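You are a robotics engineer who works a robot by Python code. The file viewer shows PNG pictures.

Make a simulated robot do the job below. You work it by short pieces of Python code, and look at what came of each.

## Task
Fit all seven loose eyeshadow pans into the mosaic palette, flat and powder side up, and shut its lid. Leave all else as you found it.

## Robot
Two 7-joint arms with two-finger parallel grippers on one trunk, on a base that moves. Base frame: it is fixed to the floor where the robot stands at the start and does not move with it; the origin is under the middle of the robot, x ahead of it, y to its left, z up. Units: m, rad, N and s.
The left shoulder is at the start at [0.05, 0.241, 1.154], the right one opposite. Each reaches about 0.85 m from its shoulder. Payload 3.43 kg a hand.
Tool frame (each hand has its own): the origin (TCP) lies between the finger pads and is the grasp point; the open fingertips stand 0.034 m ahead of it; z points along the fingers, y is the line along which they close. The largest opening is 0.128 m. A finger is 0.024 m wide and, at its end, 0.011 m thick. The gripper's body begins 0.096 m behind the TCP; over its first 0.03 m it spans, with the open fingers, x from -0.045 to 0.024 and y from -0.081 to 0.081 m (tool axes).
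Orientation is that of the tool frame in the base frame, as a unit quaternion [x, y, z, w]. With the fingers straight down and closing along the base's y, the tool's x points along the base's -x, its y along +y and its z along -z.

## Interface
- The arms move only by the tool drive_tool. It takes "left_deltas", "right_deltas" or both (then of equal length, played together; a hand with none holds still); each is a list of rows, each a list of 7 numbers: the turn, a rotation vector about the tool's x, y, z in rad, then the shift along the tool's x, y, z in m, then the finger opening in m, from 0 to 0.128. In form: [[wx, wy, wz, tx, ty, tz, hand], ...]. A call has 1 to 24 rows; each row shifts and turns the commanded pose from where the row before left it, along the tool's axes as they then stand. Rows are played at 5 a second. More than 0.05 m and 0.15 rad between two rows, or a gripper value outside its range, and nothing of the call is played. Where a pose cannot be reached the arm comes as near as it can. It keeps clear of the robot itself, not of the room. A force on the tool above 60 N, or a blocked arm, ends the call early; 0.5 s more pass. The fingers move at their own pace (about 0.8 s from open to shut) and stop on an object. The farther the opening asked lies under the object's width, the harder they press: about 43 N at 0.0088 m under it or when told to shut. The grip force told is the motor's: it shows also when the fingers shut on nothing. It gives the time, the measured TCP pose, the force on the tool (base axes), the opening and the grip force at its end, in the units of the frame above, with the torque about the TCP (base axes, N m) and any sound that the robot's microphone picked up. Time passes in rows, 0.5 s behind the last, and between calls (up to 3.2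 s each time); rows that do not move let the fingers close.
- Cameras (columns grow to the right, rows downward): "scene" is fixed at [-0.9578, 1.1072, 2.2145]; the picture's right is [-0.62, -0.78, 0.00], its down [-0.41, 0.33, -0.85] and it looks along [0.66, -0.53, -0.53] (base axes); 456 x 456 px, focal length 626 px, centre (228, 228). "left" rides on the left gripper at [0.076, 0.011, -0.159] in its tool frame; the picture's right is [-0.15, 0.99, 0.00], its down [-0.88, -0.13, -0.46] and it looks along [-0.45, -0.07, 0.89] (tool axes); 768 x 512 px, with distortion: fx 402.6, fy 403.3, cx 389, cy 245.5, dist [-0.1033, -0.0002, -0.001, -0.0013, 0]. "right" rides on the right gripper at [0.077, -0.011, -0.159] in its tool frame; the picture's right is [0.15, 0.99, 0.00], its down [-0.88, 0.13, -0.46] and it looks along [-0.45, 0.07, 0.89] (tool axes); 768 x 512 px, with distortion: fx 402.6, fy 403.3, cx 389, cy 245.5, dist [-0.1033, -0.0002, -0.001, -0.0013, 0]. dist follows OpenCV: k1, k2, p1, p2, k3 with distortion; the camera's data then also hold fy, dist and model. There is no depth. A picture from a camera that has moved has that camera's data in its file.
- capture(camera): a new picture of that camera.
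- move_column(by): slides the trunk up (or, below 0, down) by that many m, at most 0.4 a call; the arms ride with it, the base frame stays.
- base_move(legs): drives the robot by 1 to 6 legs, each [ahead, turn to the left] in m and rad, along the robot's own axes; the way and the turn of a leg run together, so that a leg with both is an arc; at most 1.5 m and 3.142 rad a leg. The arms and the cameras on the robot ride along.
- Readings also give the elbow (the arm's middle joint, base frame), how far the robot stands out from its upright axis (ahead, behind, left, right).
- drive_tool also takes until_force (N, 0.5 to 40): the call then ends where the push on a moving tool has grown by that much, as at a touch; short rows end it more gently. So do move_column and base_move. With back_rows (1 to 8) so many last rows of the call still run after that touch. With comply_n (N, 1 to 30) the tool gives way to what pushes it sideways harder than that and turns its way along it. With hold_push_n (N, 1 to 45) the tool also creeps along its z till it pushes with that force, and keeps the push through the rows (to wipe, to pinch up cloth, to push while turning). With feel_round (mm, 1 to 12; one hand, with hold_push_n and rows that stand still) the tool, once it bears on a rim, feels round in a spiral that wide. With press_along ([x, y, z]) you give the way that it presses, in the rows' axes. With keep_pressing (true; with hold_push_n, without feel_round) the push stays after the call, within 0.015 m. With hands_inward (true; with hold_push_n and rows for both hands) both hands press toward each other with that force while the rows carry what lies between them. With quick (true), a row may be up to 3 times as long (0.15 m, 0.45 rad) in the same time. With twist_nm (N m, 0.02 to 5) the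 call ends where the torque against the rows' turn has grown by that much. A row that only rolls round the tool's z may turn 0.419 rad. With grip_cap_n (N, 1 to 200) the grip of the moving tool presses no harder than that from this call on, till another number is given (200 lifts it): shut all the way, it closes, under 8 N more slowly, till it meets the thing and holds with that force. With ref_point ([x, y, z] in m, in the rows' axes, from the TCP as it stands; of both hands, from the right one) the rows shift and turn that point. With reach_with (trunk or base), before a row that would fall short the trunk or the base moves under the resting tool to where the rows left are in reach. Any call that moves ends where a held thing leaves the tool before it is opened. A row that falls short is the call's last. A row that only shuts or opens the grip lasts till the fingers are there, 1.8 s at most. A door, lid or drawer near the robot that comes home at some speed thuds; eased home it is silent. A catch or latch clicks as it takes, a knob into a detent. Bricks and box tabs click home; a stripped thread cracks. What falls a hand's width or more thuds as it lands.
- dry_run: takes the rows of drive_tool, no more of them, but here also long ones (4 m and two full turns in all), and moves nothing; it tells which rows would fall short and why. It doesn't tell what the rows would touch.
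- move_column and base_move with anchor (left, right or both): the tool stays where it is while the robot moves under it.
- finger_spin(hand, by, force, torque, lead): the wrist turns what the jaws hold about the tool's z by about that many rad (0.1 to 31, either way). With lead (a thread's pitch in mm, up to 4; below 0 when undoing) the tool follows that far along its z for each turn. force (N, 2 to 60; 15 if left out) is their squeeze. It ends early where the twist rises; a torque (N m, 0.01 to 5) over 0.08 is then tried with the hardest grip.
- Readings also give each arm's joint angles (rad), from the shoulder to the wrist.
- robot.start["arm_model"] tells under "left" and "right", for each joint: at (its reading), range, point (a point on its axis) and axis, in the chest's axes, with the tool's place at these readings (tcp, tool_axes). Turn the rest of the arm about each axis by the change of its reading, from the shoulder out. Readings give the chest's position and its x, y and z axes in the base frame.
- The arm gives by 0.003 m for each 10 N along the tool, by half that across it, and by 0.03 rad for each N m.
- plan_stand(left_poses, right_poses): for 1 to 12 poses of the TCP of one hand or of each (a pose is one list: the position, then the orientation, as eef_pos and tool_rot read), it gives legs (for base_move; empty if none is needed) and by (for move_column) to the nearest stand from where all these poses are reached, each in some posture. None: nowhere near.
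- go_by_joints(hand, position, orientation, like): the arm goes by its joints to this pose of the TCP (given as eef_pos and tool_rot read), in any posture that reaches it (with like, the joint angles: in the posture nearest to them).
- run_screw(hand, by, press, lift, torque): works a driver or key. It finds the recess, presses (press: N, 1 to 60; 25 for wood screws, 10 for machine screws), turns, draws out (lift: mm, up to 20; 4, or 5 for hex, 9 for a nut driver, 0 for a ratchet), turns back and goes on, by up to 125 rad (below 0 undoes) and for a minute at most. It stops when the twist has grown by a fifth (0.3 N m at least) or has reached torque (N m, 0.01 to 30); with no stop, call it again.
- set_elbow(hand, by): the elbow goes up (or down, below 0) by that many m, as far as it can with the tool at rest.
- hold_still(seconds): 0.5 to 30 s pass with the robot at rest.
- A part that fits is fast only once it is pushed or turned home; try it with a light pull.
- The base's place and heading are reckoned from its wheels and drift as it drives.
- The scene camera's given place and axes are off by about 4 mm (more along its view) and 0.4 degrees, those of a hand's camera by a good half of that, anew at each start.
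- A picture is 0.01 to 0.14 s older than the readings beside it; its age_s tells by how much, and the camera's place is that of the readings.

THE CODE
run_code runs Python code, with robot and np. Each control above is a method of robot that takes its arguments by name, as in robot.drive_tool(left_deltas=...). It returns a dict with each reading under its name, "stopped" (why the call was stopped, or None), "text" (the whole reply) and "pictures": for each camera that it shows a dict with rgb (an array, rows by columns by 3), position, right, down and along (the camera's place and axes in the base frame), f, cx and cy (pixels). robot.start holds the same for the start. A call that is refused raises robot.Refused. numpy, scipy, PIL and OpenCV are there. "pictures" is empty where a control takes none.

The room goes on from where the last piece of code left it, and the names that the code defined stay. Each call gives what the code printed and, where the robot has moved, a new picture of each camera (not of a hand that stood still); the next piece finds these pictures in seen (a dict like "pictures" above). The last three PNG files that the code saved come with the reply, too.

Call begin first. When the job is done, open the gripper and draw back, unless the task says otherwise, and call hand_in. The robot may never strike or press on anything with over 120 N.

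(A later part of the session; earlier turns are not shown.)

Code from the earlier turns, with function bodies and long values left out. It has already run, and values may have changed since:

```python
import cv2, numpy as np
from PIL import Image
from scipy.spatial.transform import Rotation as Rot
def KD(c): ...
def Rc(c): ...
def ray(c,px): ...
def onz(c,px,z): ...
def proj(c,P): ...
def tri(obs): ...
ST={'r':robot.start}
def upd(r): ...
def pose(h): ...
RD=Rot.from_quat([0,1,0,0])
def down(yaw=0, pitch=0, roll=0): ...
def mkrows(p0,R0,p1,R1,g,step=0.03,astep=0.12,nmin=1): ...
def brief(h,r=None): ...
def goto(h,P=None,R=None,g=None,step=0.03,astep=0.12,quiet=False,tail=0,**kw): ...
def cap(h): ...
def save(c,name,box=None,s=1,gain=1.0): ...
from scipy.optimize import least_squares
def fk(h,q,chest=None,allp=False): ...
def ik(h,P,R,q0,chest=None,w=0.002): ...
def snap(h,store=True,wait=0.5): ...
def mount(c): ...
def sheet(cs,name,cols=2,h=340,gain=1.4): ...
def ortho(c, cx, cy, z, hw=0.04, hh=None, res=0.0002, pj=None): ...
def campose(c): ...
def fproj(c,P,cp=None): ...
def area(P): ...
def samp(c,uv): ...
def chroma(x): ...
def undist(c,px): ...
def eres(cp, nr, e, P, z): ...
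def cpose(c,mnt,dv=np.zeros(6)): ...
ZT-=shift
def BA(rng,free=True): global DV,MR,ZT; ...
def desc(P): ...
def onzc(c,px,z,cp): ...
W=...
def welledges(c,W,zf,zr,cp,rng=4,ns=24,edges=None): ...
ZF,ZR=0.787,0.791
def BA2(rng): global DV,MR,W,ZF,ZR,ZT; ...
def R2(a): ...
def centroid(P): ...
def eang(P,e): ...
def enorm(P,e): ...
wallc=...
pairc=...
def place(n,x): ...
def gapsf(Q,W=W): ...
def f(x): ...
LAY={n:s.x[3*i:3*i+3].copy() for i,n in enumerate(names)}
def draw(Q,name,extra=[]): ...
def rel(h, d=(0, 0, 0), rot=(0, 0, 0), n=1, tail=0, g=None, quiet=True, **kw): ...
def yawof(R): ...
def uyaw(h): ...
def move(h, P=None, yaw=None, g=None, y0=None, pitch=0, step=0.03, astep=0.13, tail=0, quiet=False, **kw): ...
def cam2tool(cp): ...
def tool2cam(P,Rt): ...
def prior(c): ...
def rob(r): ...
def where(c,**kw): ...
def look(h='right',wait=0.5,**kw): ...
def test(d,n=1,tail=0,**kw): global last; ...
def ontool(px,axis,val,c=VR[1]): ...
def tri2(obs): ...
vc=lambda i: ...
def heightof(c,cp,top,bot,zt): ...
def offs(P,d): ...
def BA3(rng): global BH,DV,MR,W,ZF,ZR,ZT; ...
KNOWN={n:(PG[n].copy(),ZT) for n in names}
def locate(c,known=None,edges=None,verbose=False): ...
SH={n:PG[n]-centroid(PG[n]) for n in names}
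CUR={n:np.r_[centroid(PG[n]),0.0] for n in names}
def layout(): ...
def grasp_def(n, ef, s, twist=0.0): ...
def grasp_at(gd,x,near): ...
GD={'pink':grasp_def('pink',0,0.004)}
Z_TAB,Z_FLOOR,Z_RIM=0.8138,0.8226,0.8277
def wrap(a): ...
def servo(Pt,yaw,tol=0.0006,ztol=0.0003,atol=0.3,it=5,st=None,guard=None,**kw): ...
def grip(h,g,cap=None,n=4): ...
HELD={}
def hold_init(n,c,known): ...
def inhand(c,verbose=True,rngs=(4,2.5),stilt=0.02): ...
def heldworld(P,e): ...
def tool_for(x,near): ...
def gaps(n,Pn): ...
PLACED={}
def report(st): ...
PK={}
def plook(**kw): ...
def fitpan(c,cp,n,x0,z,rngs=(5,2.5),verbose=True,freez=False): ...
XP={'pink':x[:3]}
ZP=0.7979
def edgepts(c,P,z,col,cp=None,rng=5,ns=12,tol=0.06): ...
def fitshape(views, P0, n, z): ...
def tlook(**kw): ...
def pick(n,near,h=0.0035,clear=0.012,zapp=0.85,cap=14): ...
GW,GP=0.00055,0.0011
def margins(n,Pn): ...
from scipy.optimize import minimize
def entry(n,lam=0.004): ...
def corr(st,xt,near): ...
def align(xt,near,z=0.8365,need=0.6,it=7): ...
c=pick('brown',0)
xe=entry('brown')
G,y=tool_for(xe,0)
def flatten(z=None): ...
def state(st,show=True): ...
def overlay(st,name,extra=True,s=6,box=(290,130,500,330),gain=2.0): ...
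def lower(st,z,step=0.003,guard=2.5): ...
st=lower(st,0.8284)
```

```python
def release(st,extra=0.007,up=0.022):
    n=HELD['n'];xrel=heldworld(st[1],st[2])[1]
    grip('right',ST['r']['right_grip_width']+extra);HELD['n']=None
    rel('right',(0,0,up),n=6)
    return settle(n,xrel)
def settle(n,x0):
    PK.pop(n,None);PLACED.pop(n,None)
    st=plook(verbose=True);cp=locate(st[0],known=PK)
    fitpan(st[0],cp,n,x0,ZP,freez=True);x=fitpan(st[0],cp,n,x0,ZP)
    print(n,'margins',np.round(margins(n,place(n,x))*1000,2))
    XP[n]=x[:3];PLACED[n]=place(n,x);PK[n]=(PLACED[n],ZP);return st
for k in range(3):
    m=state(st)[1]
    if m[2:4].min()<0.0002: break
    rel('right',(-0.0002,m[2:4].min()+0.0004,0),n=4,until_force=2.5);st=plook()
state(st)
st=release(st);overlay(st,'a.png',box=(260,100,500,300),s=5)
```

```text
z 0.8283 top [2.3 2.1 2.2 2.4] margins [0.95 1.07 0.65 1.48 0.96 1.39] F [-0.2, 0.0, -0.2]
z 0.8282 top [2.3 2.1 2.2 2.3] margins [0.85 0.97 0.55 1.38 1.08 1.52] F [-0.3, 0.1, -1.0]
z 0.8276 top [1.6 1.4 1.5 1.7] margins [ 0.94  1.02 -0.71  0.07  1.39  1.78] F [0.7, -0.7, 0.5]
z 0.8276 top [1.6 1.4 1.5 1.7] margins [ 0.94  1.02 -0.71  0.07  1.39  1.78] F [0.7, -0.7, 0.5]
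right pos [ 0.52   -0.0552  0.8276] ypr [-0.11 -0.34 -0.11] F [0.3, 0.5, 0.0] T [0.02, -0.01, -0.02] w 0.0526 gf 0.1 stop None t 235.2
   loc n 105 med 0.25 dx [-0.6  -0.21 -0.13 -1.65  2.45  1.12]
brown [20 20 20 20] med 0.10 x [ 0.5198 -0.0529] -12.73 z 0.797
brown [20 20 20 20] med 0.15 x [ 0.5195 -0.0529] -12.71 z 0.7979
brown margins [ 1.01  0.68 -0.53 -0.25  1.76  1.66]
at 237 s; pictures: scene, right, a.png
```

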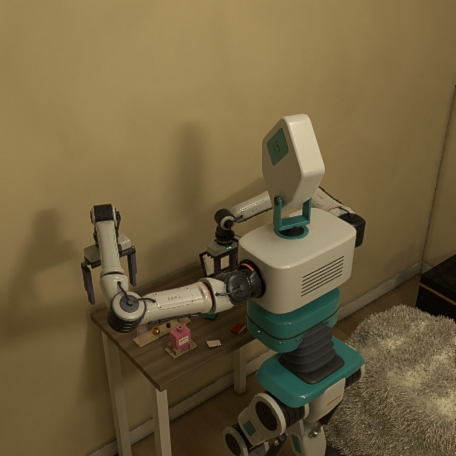

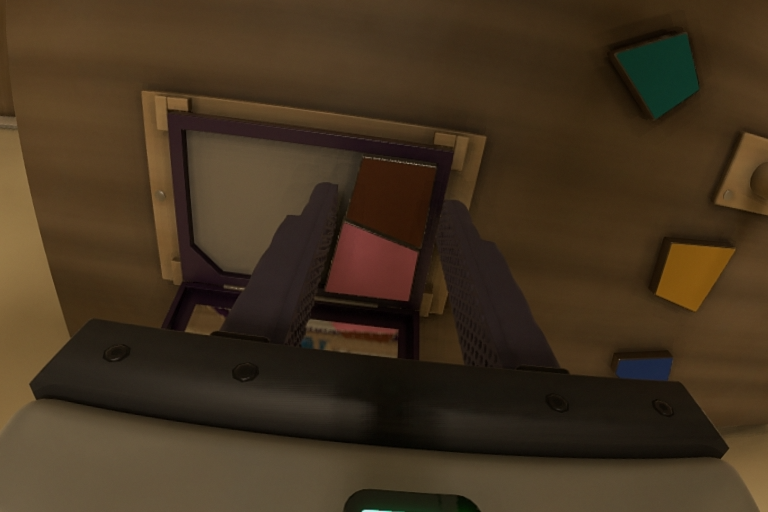

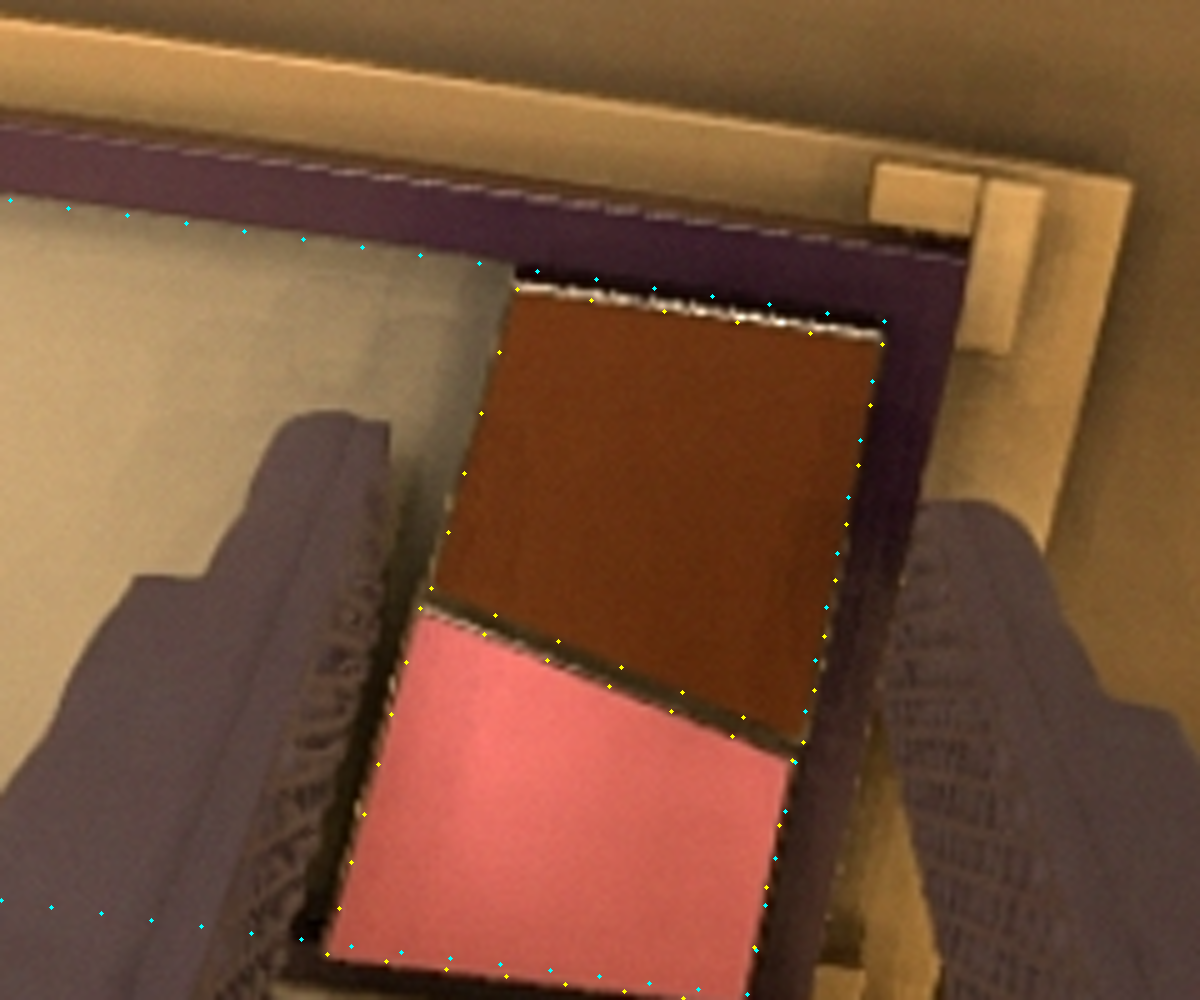

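```python
move('right',[0.52,-0.10,0.92],0,quiet=True)
SV=[snap('right',store=False)]
move('right',[0.44,-0.33,1.0],0,quiet=True)
def s_for(n,ef,xy):
    # pad-centre coordinate along edge ef for a point given in the finished layout
    p=R2(LAY[n][2]).T@(np.array(xy)-LAY[n][:2]);a=eang(SH[n],ef);return p@[np.cos(a),np.sin(a)]
GD['blue']=grasp_def('blue',1,s_for('blue',1,(0.5655,-0.15)))
print(GD['blue'],grasp_at(GD['blue'],LAY['blue'],0))
G,y=grasp_at(GD['blue'],CUR['blue'],0);print(G,y)
move('left',[0.58,0.2,1.0],y,g=GD['blue'][2]+0.016,quiet=True)
move('left',[*G,0.93],y,quiet=True)
move('left',[*G,0.835],y,step=0.015,tail=2)
```

```text
(array([-0.0035, -0.0028]), np.float64(-2.812956515871112), np.float64(0.04767097820660797)) (array([ 0.5653, -0.1482]), np.float64(6.156969979121584))
[0.6319 0.1641] 18.829463686760533
left pos [0.6346 0.1632 0.8347] ypr [18.76 -0.57 -0.09] F [-0.1, -0.5, -1.1] T [0.01, 0.02, -0.01] w 0.0632 gf 0.0 stop None t 246.7
   q [1.721, 0.365, -2.129, 1.208, -1.244, 1.157, -2.072]
at 247 s; pictures: scene, right, left
```

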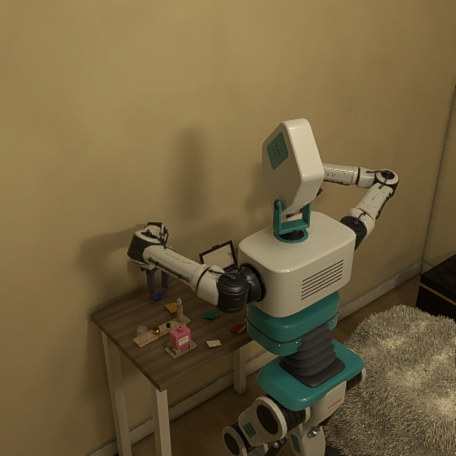

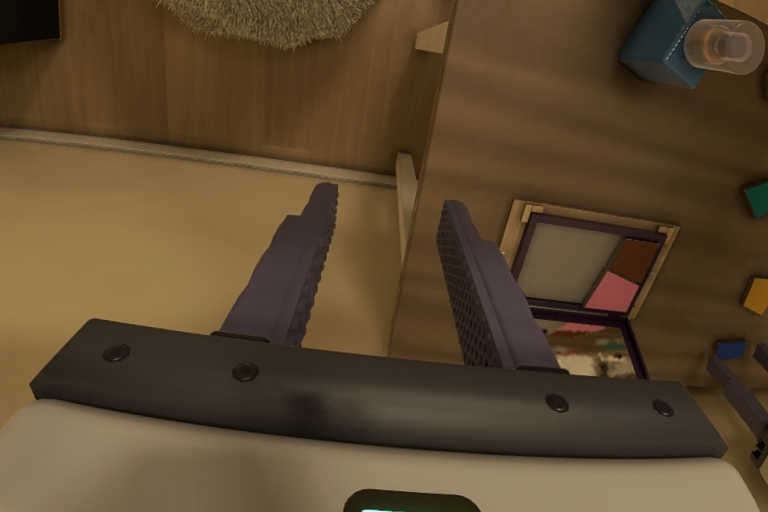

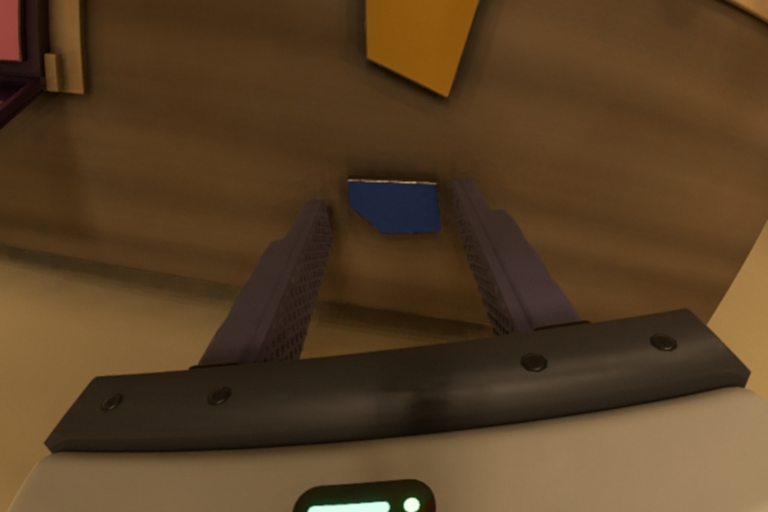

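```python
def lpick(G,y):
    P,_=pose('left');rel('left',(G[0]-P[0],G[1]-P[1],0.824-P[2]),n=4,until_force=4,quiet=False)
    P,_=pose('left');rel('left',(G[0]-P[0],G[1]-P[1],0.8162-P[2]),n=6,until_force=3,quiet=False)
    a=snap('left',store=False);grip('left',0.0,cap=14,n=6)
    rel('left',(0,0,0.025),n=5,quiet=False);b=snap('left',store=False)
    save(np.hstack([x['rgb'][120:300,290:490] for x in (a,b)]),'a.png',s=3,gain=1.7)
lpick(G,y)
```

```text
left pos [0.6312 0.1619 0.8251] ypr [19.   -0.57 -0.09] F [-0.1, -0.9, 0.2] T [-0.01, 0.02, 0.03] w 0.0632 gf 0.0 stop None t 248.0
left pos [0.6327 0.1658 0.8153] ypr [18.89 -0.45 -0.08] F [0.8, 0.6, 0.0] T [0.0, -0.01, 0.01] w 0.0632 gf 0.2 stop None t 249.5
left pos [0.6327 0.1658 0.8155] ypr [18.89 -0.45 -0.08] F [-0.2, -0.4, -0.3] T [0.01, 0.04, 0.03] w 0.0477 gf 11.5 stop None t 253.4
left pos [0.6335 0.165  0.8411] ypr [18.89 -0.55 -0.21] F [0.1, -0.8, 0.4] T [0.0, 0.02, 0.03] w 0.0477 gf 11.4 stop None t 254.7
at 255 s; pictures: scene, left, a.png
```

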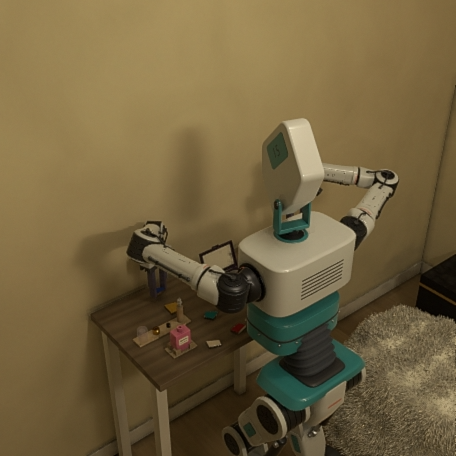

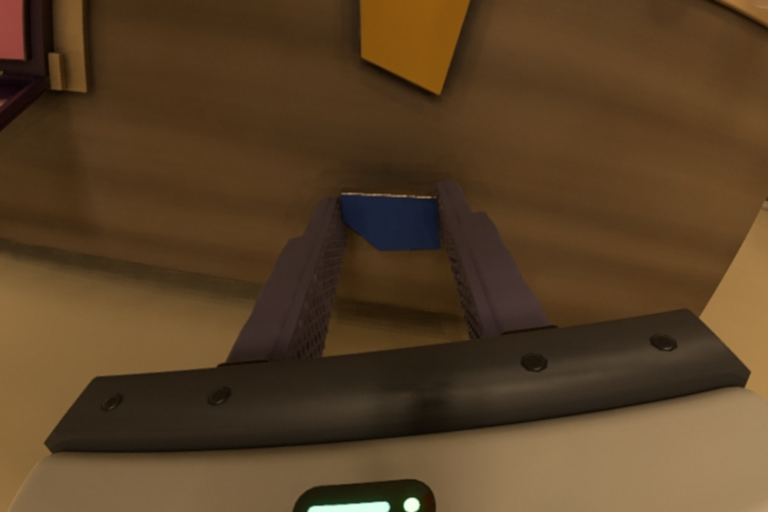

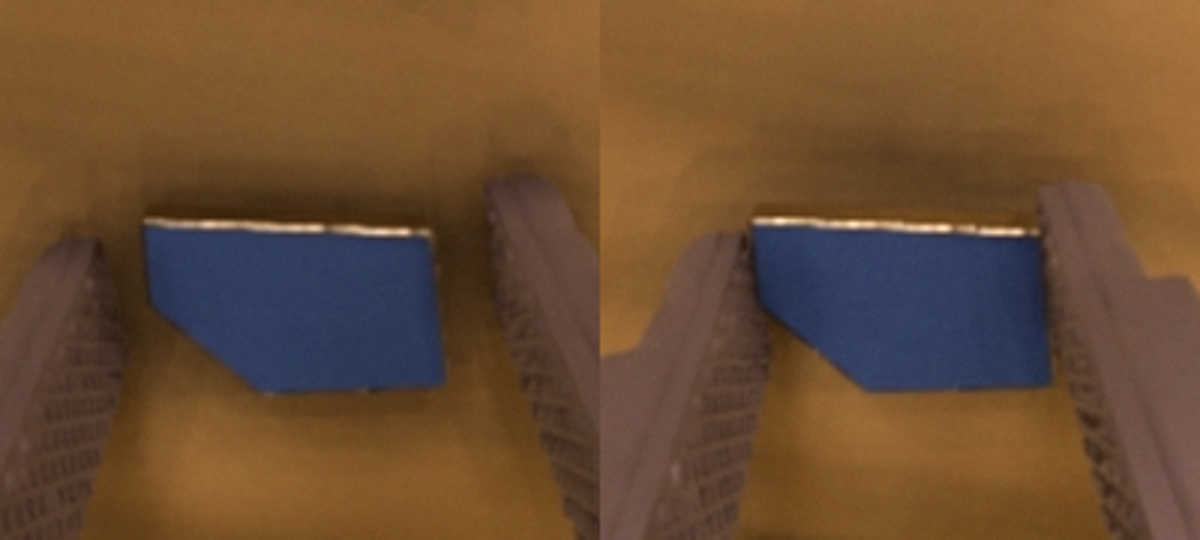

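```python
def lplace(n,xy,yaw,opn):
    move('left',[*pose('left')[0][:2],0.95],quiet=True,step=0.025)
    move('left',[*xy,0.95],yaw,quiet=True,step=0.025)
    move('left',[*xy,0.826],yaw,quiet=True,step=0.02,tail=1)
    r=rel('left',(0,0,-0.014),n=18,until_force=2.5,quiet=False)
    P,R=pose('left');gd=GD[n];a=np.radians(yawof(R))-gd[1]
    a+=np.pi*np.round((AEXP-a)/np.pi)
    CUR[n]=np.r_[P[:2]-R2(a)@gd[0],a];KNOWN.pop(n,None);print(CUR[n])
    grip('left',opn);rel('left',(0,0,0.02),n=4)
    c=snap('left',store=False)
    move('left',[*xy,0.96],quiet=True);return c
AEXP=LAY['blue'][2];cl=lplace('blue',(0.435,-0.015),6,0.06)
GD['yellow']=grasp_def('yellow',1,s_for('yellow',1,(0.52,-0.093)))
print(GD['yellow'],grasp_at(GD['yellow'],LAY['yellow'],-90))
G,y=grasp_at(GD['yellow'],CUR['yellow'],90);print(G,y)
move('left',[*G,0.96],y,g=GD['yellow'][2]+0.014)
save(cl,'a.png')
```

```text
left pos [ 0.4351 -0.017   0.8156] ypr [ 6.07 -0.11 -0.12] F [0.4, 0.4, 0.5] T [0.02, 0.04, 0.0] w 0.0477 gf 12.0 stop stopped in row 15 (left hand): the force on the tool changed by as much as was asked; the commanded pose now lies on the row's line, as far along as the tool got t 264.8
[ 0.4391 -0.015  -0.2226]
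left pos [ 0.4352 -0.017   0.8156] ypr [ 6.07 -0.11 -0.12] F [0.7, -0.5, 0.3] T [0.01, -0.02, -0.01] w 0.0597 gf 0.0 stop None t 266.7
(array([0.0036, 0.0096]), np.float64(-1.5095708772228877), np.float64(0.05428222227877527)) (array([ 0.5237, -0.093 ]), np.float64(-90.19745998177272))
[0.549  0.1701] 93.50795985926716
left pos [0.5486 0.1705 0.9577] ypr [93.73 -0.01  0.16] F [0.5, 0.5, 0.4] T [0.03, 0.01, 0.02] w 0.0678 gf 0.1 stop None t 272.6
   q [2.114, 0.548, -2.18, 1.676, -1.122, 1.251, -0.592]
at 273 s; pictures: scene, left, a.png
```

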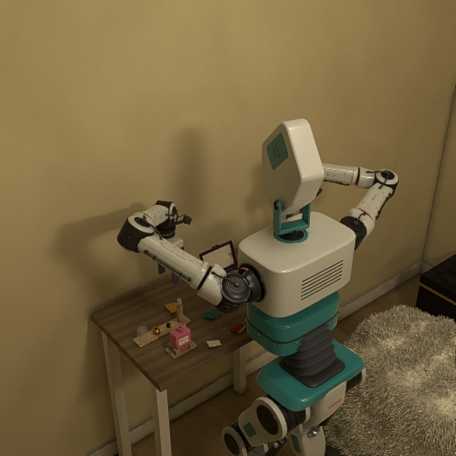

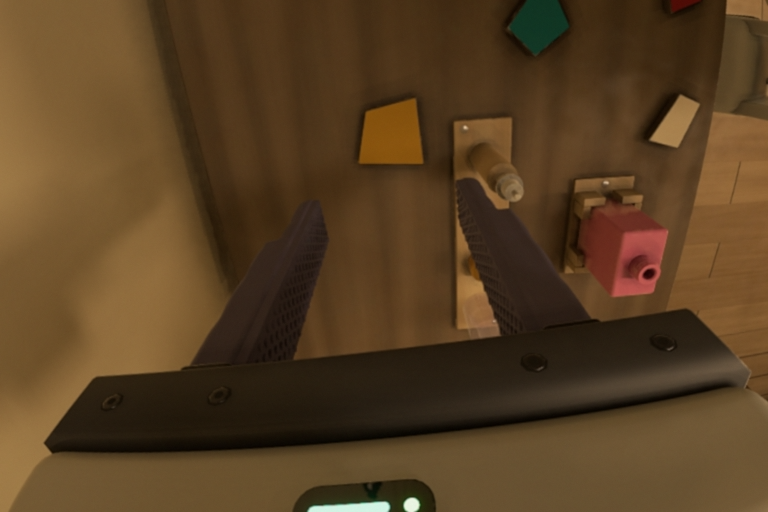

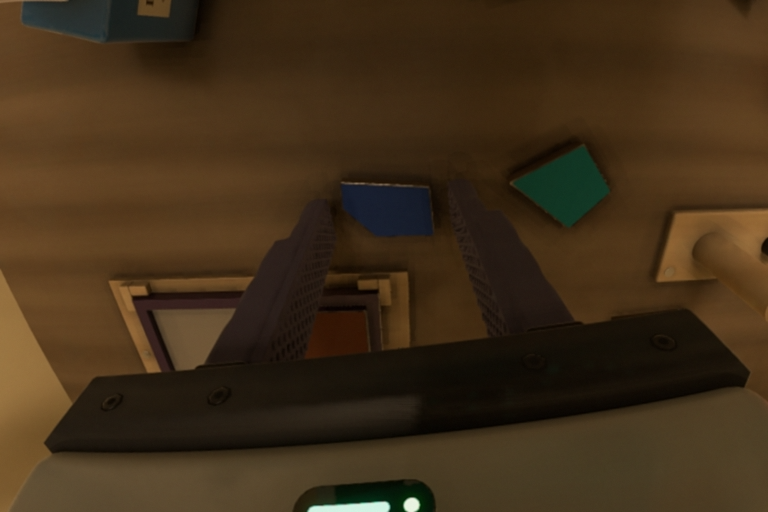

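```python
move('left',[*G,0.90],y,step=0.015,quiet=True)
r=move('left',[*G,0.835],y,step=0.006,until_force=4)
assert not r['stopped']
lpick(G,y)
```

```text
left pos [0.5505 0.1701 0.8361] ypr [93.56 -0.08  0.08] F [-0.2, 0.5, -0.7] T [0.03, -0.02, -0.02] w 0.0678 gf 0.1 stop None t 276.9
   q [1.848, 0.524, -2.211, 1.648, -1.339, 1.07, -0.524]
left pos [0.5471 0.1706 0.8212] ypr [93.65 -0.08  0.08] F [0.1, -0.2, -1.1] T [0.01, -0.02, 0.0] w 0.0678 gf 0.2 stop None t 278.2
left pos [0.5491 0.1696 0.8183] ypr [93.56  0.08  0.08] F [0.0, 0.3, 0.4] T [0.04, 0.01, -0.02] w 0.0678 gf 0.2 stop None t 279.7
left pos [0.5515 0.1684 0.8178] ypr [92.92 -0.08  0.08] F [0.6, -0.5, -0.2] T [-0.06, -0.05, 0.02] w 0.0539 gf 12.4 stop None t 283.6
left pos [0.5503 0.1691 0.8436] ypr [92.92 -0.08  0.08] F [0.5, -0.2, -0.6] T [0.03, 0.0, -0.04] w 0.0539 gf 12.0 stop None t 285.0
at 286 s; pictures: scene, left, a.png
```

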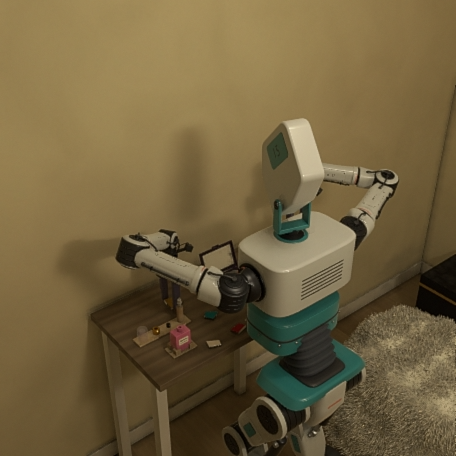

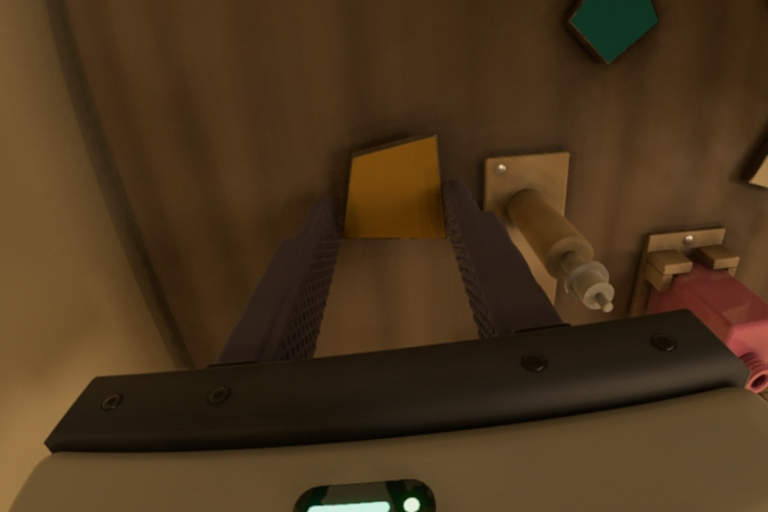

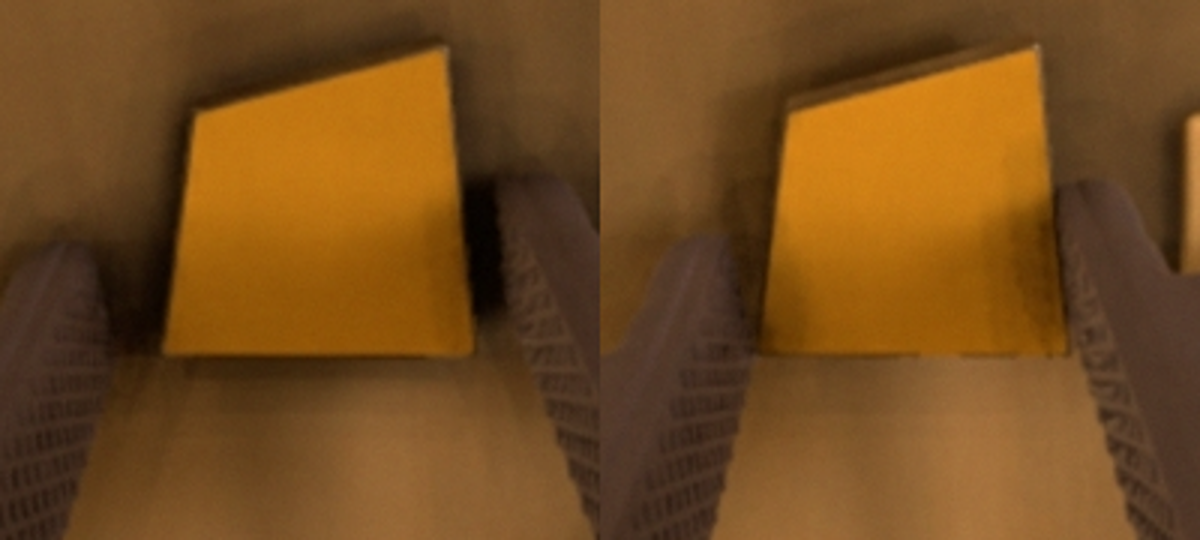

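```python
AEXP=LAY['yellow'][2];cl=lplace('yellow',(0.54,0.07),90,0.067)
move('left',[0.47,0.30,1.05],30,quiet=True)
move('left',[0.42,0.45,1.08],0,quiet=True)
move('right',[0.48,-0.05,0.97],0,quiet=True)
move('right',[0.48,-0.02,0.92],0,quiet=True,g=0.11)
c=snap('right',store=False);cp=locate(c,edges=[],verbose=True)
for n in ('blue','yellow'):
    x=fitpan(c,cp,n,CUR[n],ZT,rngs=(7,4,2.5));CUR[n]=x[:3];KNOWN[n]=(place(n,x),ZT)
save(cl,'a.png')
```

```text
left pos [0.5408 0.0698 0.8179] ypr [90.16 -0.    0.16] F [0.5, -0.6, 0.6] T [-0.01, -0.02, 0.0] w 0.0539 gf 12.3 stop stopped in row 12 (left hand): the force on the tool changed by as much as was asked; the commanded pose now lies on the row's line, as far along as the tool got t 293.2
[ 0.5366  0.0605 -0.0584]
left pos [0.5408 0.0698 0.8179] ypr [90.16 -0.    0.16] F [-1.0, -0.7, 0.0] T [-0.01, -0.02, -0.02] w 0.0668 gf 0.0 stop None t 295.1
   loc n 48 med 0.05 dx [-0.04 -0.04 -0.03 -0.21  0.17  0.06]
blue [20 20  0 20 20] med 0.14 x [ 0.4379 -0.0145] -12.9 z 0.7893
yellow [ 4 14 20 20] med 0.05 x [0.5363 0.0617] -3.35 z 0.7893
at 306 s; pictures: scene, right, left, a.png
```

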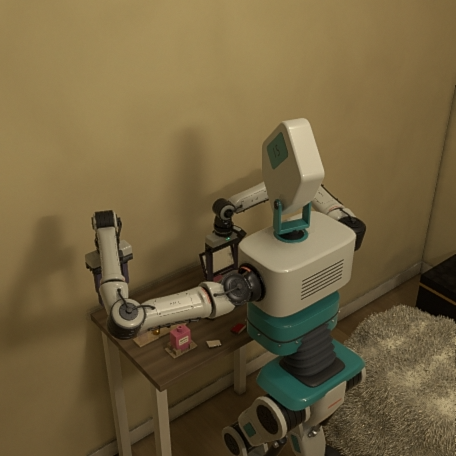

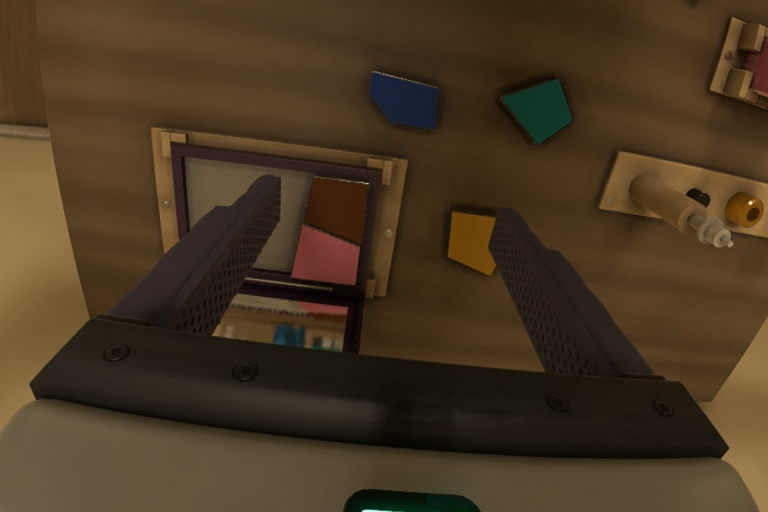

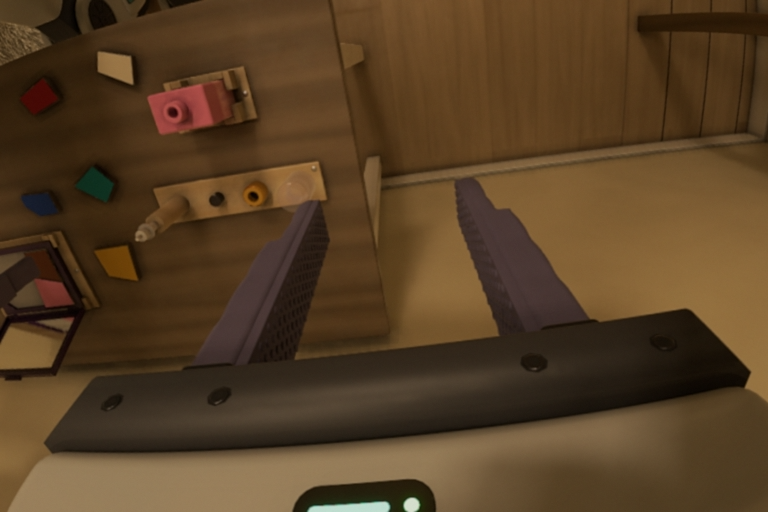

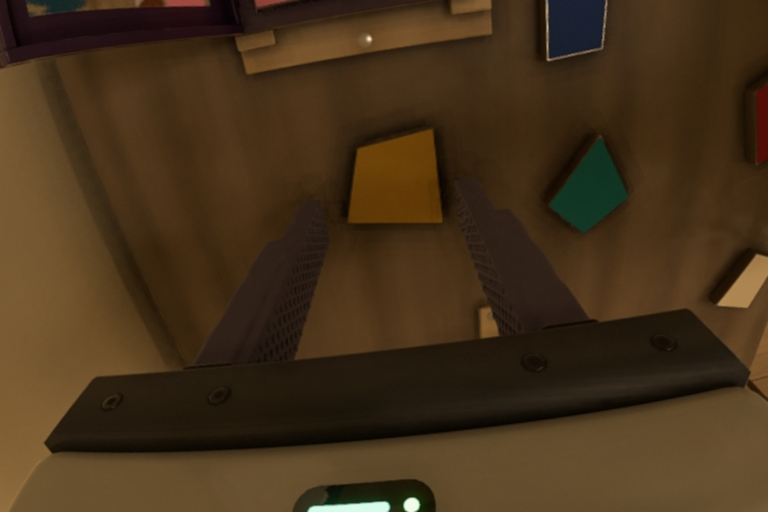

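```python
def pick(n,near,h=0.0035,clear=0.012,zapp=0.85,cap=14):
    gd=GD[n];G,y=grasp_at(gd,CUR[n],near)
    move('right',[*G,max(zapp,pose('right')[0][2])],y,g=gd[2]+clear,quiet=True)
    move('right',[*G,0.86],y,quiet=True,step=0.02)
    move('right',[*G,0.832],y,quiet=True,step=0.01)
    st=tlook();x=fitpan(st[0],locate(st[0],edges=[]),n,CUR[n],ZT);CUR[n]=x[:3];KNOWN[n]=(place(n,x),ZT);G,y=grasp_at(gd,CUR[n],near)
    st=servo([*G,0.825],y,tol=0.0015,ztol=0.001,atol=0.5,st=st,edges=[],it=3)
    st=servo([*G,Z_TAB+h],y,tol=0.0012,ztol=0.00035,atol=0.5,st=st,guard=5,edges=[],it=6)
    hold_init(n,st[0],KNOWN);KNOWN.pop(n)
    grip('right',0.0,cap=cap,n=6)
    rel('right',(0,0,0.025),n=5)
    c=snap('right',store=False);inhand(c,rngs=(6,4,2.5),stilt=0.008);print('width',ST['r']['right_grip_width'],'expected',gd[2])
    save(np.hstack([x['rgb'][120:300,290:490] for x in (st[0],c)]),'b.png',s=3,gain=1.7);return c
cB=pick('blue',0)
xe=entry('blue',lam=0.002);G,y=tool_for(xe,0);print(G,y)
move('right',[G[0]-0.01,G[1],0.85],y,quiet=True,step=0.02)
move('right',[*G,0.842],y,quiet=True,step=0.005,tail=1)
st=align(xe,0,z=0.834,need=0.45);overlay(st,'a.png')
```

```text
blue [13  0 10 20 20] med 0.08 x [ 0.4377 -0.0147] -13.32 z 0.7893
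servo 1 err mm [ 0.22 -0.02  0.47] ypr err [ 0.34 -0.27 -0.08] F [0.9, 0.2, 0.5]
servo 5 err mm [-0.04  0.14  0.55] ypr err [-0.24 -0.19 -0.13] F [-0.1, 0.1, 0.8]
right pos [ 0.4335 -0.0164  0.8177] ypr [ 5.27 -0.22 -0.13] F [0.8, 0.7, 0.0] T [-0.01, -0.02, -0.01] w 0.0474 gf 10.9 stop None t 322.9
inhand [ 3  0  3  3 10] med 0.10 d mm [ 0.38 -0.5  -0.07] deg [-0.   -0.08  0.81] t [-0.0038  0.001   0.0284] normal [-0.0016 -0.0016 -1.    ]
width 0.0474 expected 0.04767097820660797
entry offset [-2.55  2.47 -0.  ] margins [3.95 3.98 3.02 3.06 3.01 3.11]
[ 0.5631 -0.1452] 6.69331170089803
z 0.8332 top [6.8 7.  7.1 6.9 6.9] margins [3.81 3.9  3.29 3.42 2.54 2.67] F [-0.2, 0.5, 0.0]
at 331 s; pictures: scene, right, b.png, a.png
```

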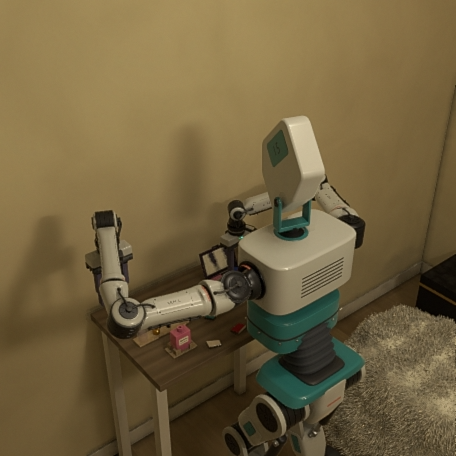

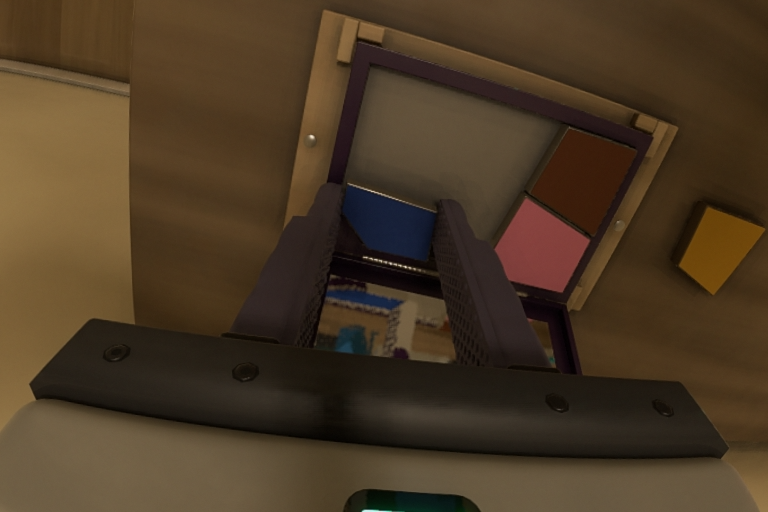

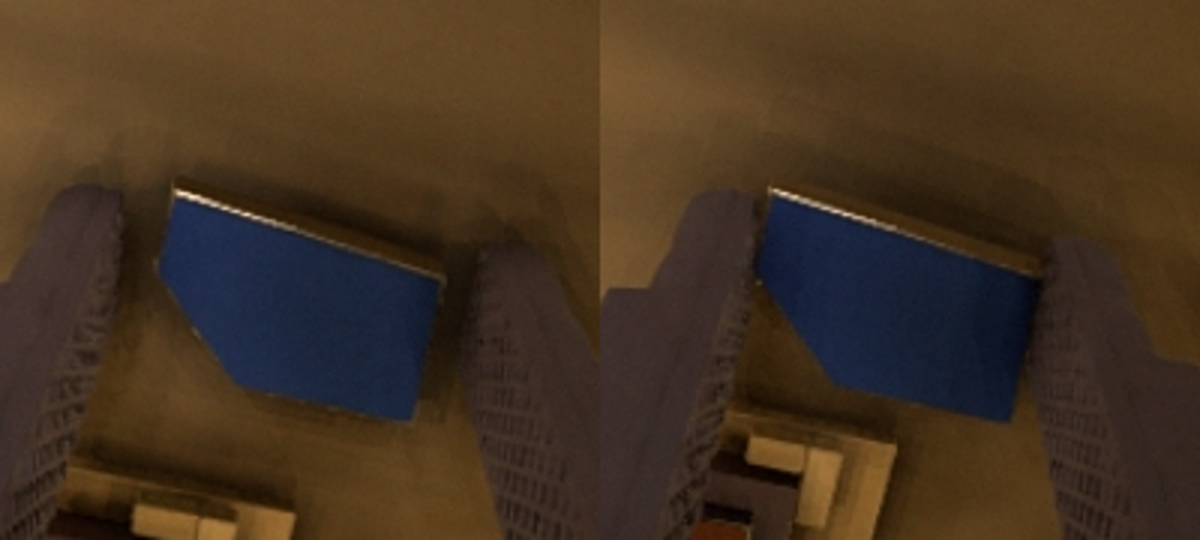

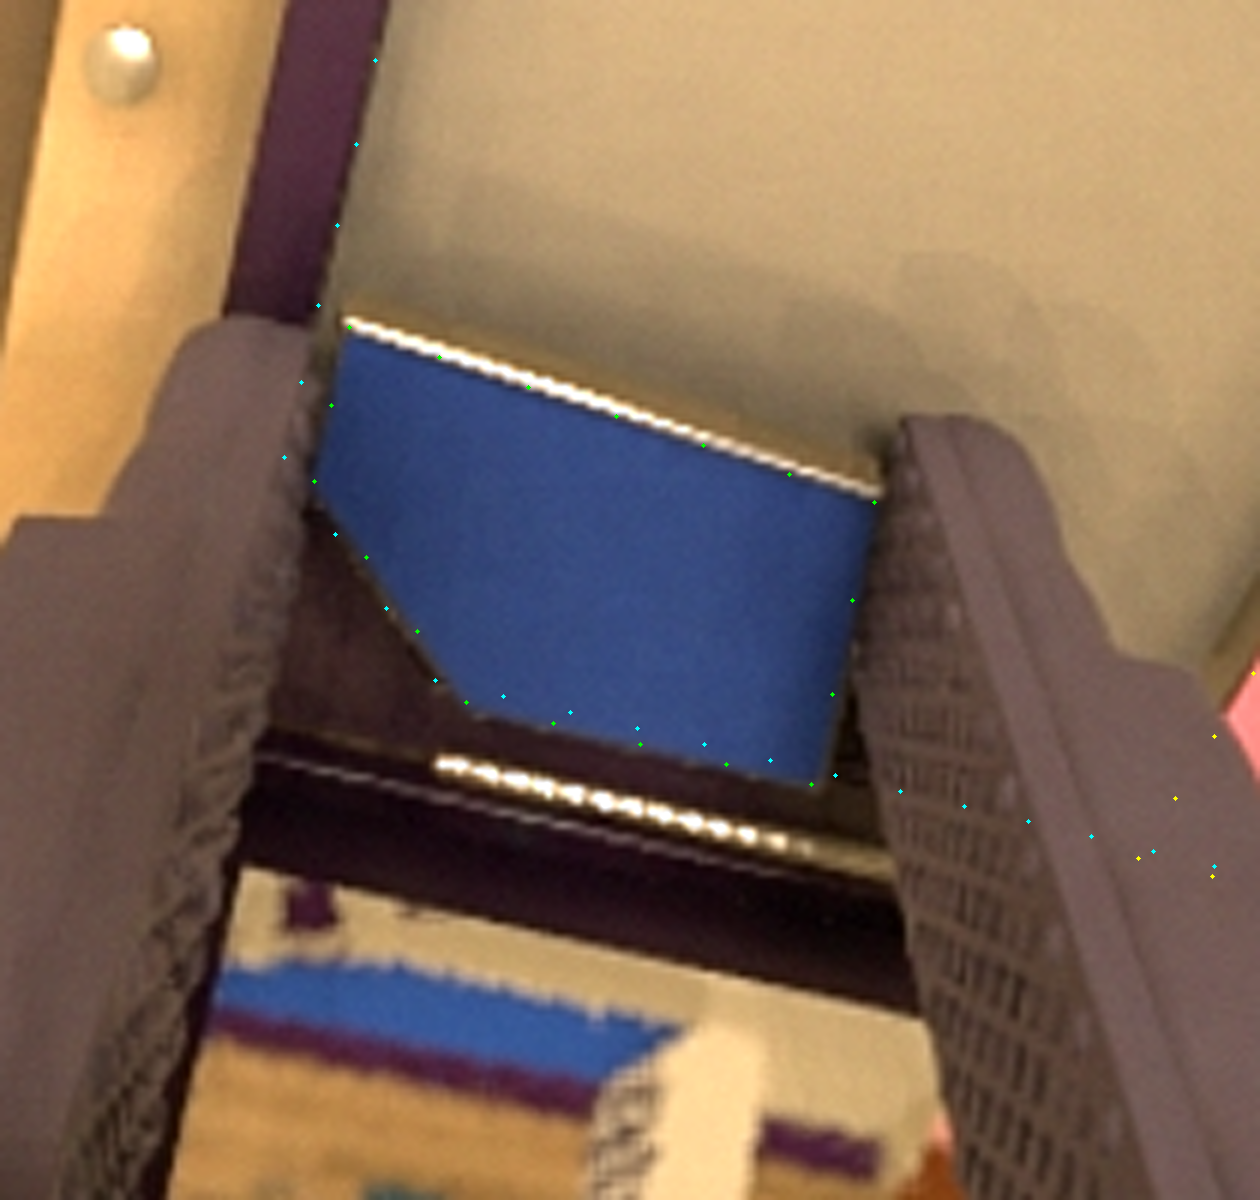

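```python
def edgepts0(c,P,z,col,cp=None,rng=5,ns=12,tol=0.06):
    out=[];m=len(P);s=np.arange(-rng-2,rng+2.01,0.25)
    pc=P.mean(0)+0.5*(P-P.mean(0));u=fproj(c,np.c_[pc,np.full(m,z)],cp)
    if np.isfinite(u).all() and np.abs(u).max()<3000:
        cs=samp(c,u[None])[0];ok=np.linalg.norm(chroma(cs)-chroma(col),axis=1)<0.13
        ok&=cs.sum(1)>0.45*col.sum()
        if ok.any(): col=np.median(cs[ok],0)
    for e in range(m):
        a,b=P[e],P[(e+1)%m];ts=np.linspace(0.12,0.88,ns)
        pts=a+(b-a)*ts[:,None];d=(b-a)/np.linalg.norm(b-a);nrm=np.array([d[1],-d[0]])
        u=fproj(c,np.c_[pts,np.full(ns,z)],cp);u2=fproj(c,np.c_[pts+d*1e-3,np.full(ns,z)],cp);u3=fproj(c,np.c_[pts+nrm*1e-3,np.full(ns,z)],cp)
        t=u2-u;t/=np.linalg.norm(t,axis=1,keepdims=True);nn=np.c_[t[:,1],-t[:,0]];nn*=np.sign(np.sum(nn*(u3-u),1))[:,None]
        uv=u[:,None,:]+s[None,:,None]*nn[:,None,:]
        if not np.isfinite(uv).all() or np.abs(uv).max()>3000: continue
        pr=(samp(c,uv)+samp(c,uv+t[:,None,:])+samp(c,uv-t[:,None,:]))/3
        for k in range(ns):
            if uv[k,:,0].min()<3 or uv[k,:,0].max()>764 or uv[k,:,1].min()<3 or uv[k,:,1].max()>400: continue
            ins=pr[k,:6].mean(0)
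            if np.linalg.norm(chroma(ins)-chroma(col))>tol or not 0.55<ins.sum()/col.sum()<1.7: continue
            dd=np.linalg.norm(pr[k]-ins,axis=1)
            j=np.argmax(dd>0.25*np.linalg.norm(ins))
            if j<5 or j>len(s)-7: continue
            outc=pr[k,j+3:j+7].mean(0)
            ax=outc-ins;al=(pr[k]-ins)@ax/(ax@ax);j=np.argmax(al>0.5)
            if j<2: continue
            f=(0.5-al[j-1])/(al[j]-al[j-1]);out.append((e,*(u[k]+nn[k]*(s[j-1]+f*0.25))))
    return np.array(out).reshape(-1,3)
H0=dict(HELD)
inhand(cB,stilt=0.008);HELD.update(H0);inhand(st[0],stilt=0.008)
st=plook(verbose=True);state(st)
st=lower(st,0.8283)
def snug(st,walls,near,goal=0.0001,ok=0.0005,it=5,z=None):
    # move the held pan so that the chosen margins come to the goal
    n=HELD['n'];z=z or st[1][2]
    f=lambda v:np.r_[(margins(n,place(n,v))[walls]-goal)*1000,(v[:2]-LAY[n][:2])*5,(v[2]-LAY[n][2])*0.5]
    xt=least_squares(f,LAY[n],x_scale=[1e-3,1e-3,0.02]).x
    for k in range(it):
        x,m=state(st,False)
        if m[walls].max()<ok: break
        d,rv=corr(st,xt,near);rv=np.array([0,0,rv[2] if abs(rv[2])>0.006 else 0])
        if np.linalg.norm(d)>0.002: d*=0.75
        d[2]=np.clip(z-st[1][2],-0.0005,0.0005)*0.7
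        r=rel('right',d,rv,n=5,until_force=2.5);st=plook();state(st)
        if r['stopped']: print('touch',r['right_force']);break
    return st
st=snug(st,[0,1,2,3,4,5],0,goal=0.0002,ok=0.0006,z=0.8284)
overlay(st,'a.png')
```

```text
inhand [20  7 20 20 20] med 0.11 d mm [ 0.06  0.12 -0.33] deg [-0.02 -0.32 -0.27] t [-0.0037  0.0011  0.028 ] normal [ 0.004  -0.0019 -1.    ]
inhand [20 20 20 20 20] med 0.19 d mm [-0.05 -0.04 -0.1 ] deg [ 0.1  -0.5   0.14] t [-0.0038  0.001   0.0283] normal [ 0.007   0.0001 -1.    ]
   loc n 117 med 0.21 dx [-0.89 -0.39 -0.06 -1.37  2.59  0.51]
z 0.8333 top [7.2 7.3 7.2 7.  7.1] margins [3.74 3.77 3.19 3.25 2.53 2.63] F [1.0, 1.1, -0.6]
z 0.8312 top [5.1 5.2 5.  4.9 4.9] margins [3.59 3.6  3.97 3.99 1.53 1.62] F [0.2, 0.2, -0.2]
z 0.8285 top [2.4 2.4 2.3 2.2 2.3] margins [3.36 3.39 2.98 3.02 2.21 2.31] F [-0.4, 0.4, 0.5]
z 0.8278 top [1.7 1.8 1.7 1.5 1.6] margins [1.07 1.09 1.15 1.18 0.8  0.89] F [-0.2, 0.5, -0.2]
z 0.8287 top [2.6 2.7 2.6 2.4 2.5] margins [0.42 0.42 0.65 0.66 0.38 0.46] F [-0.6, 0.9, -0.7]
z 0.8287 top [2.5 2.6 2.5 2.4 2.4] margins [0.45 0.45 0.72 0.72 0.36 0.44] F [-0.2, 1.8, 0.2]
z 0.8297 top [3.6 3.6 3.5 3.4 3.5] margins [0.6  0.61 0.44 0.46 0.84 0.93] F [0.2, -0.2, -0.3]
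z 0.8281 top [2.  2.1 2.  1.8 1.9] margins [0.47 0.49 1.03 1.07 0.06 0.16] F [-0.1, 0.3, 0.7]
at 343 s; pictures: scene, right, a.png
```

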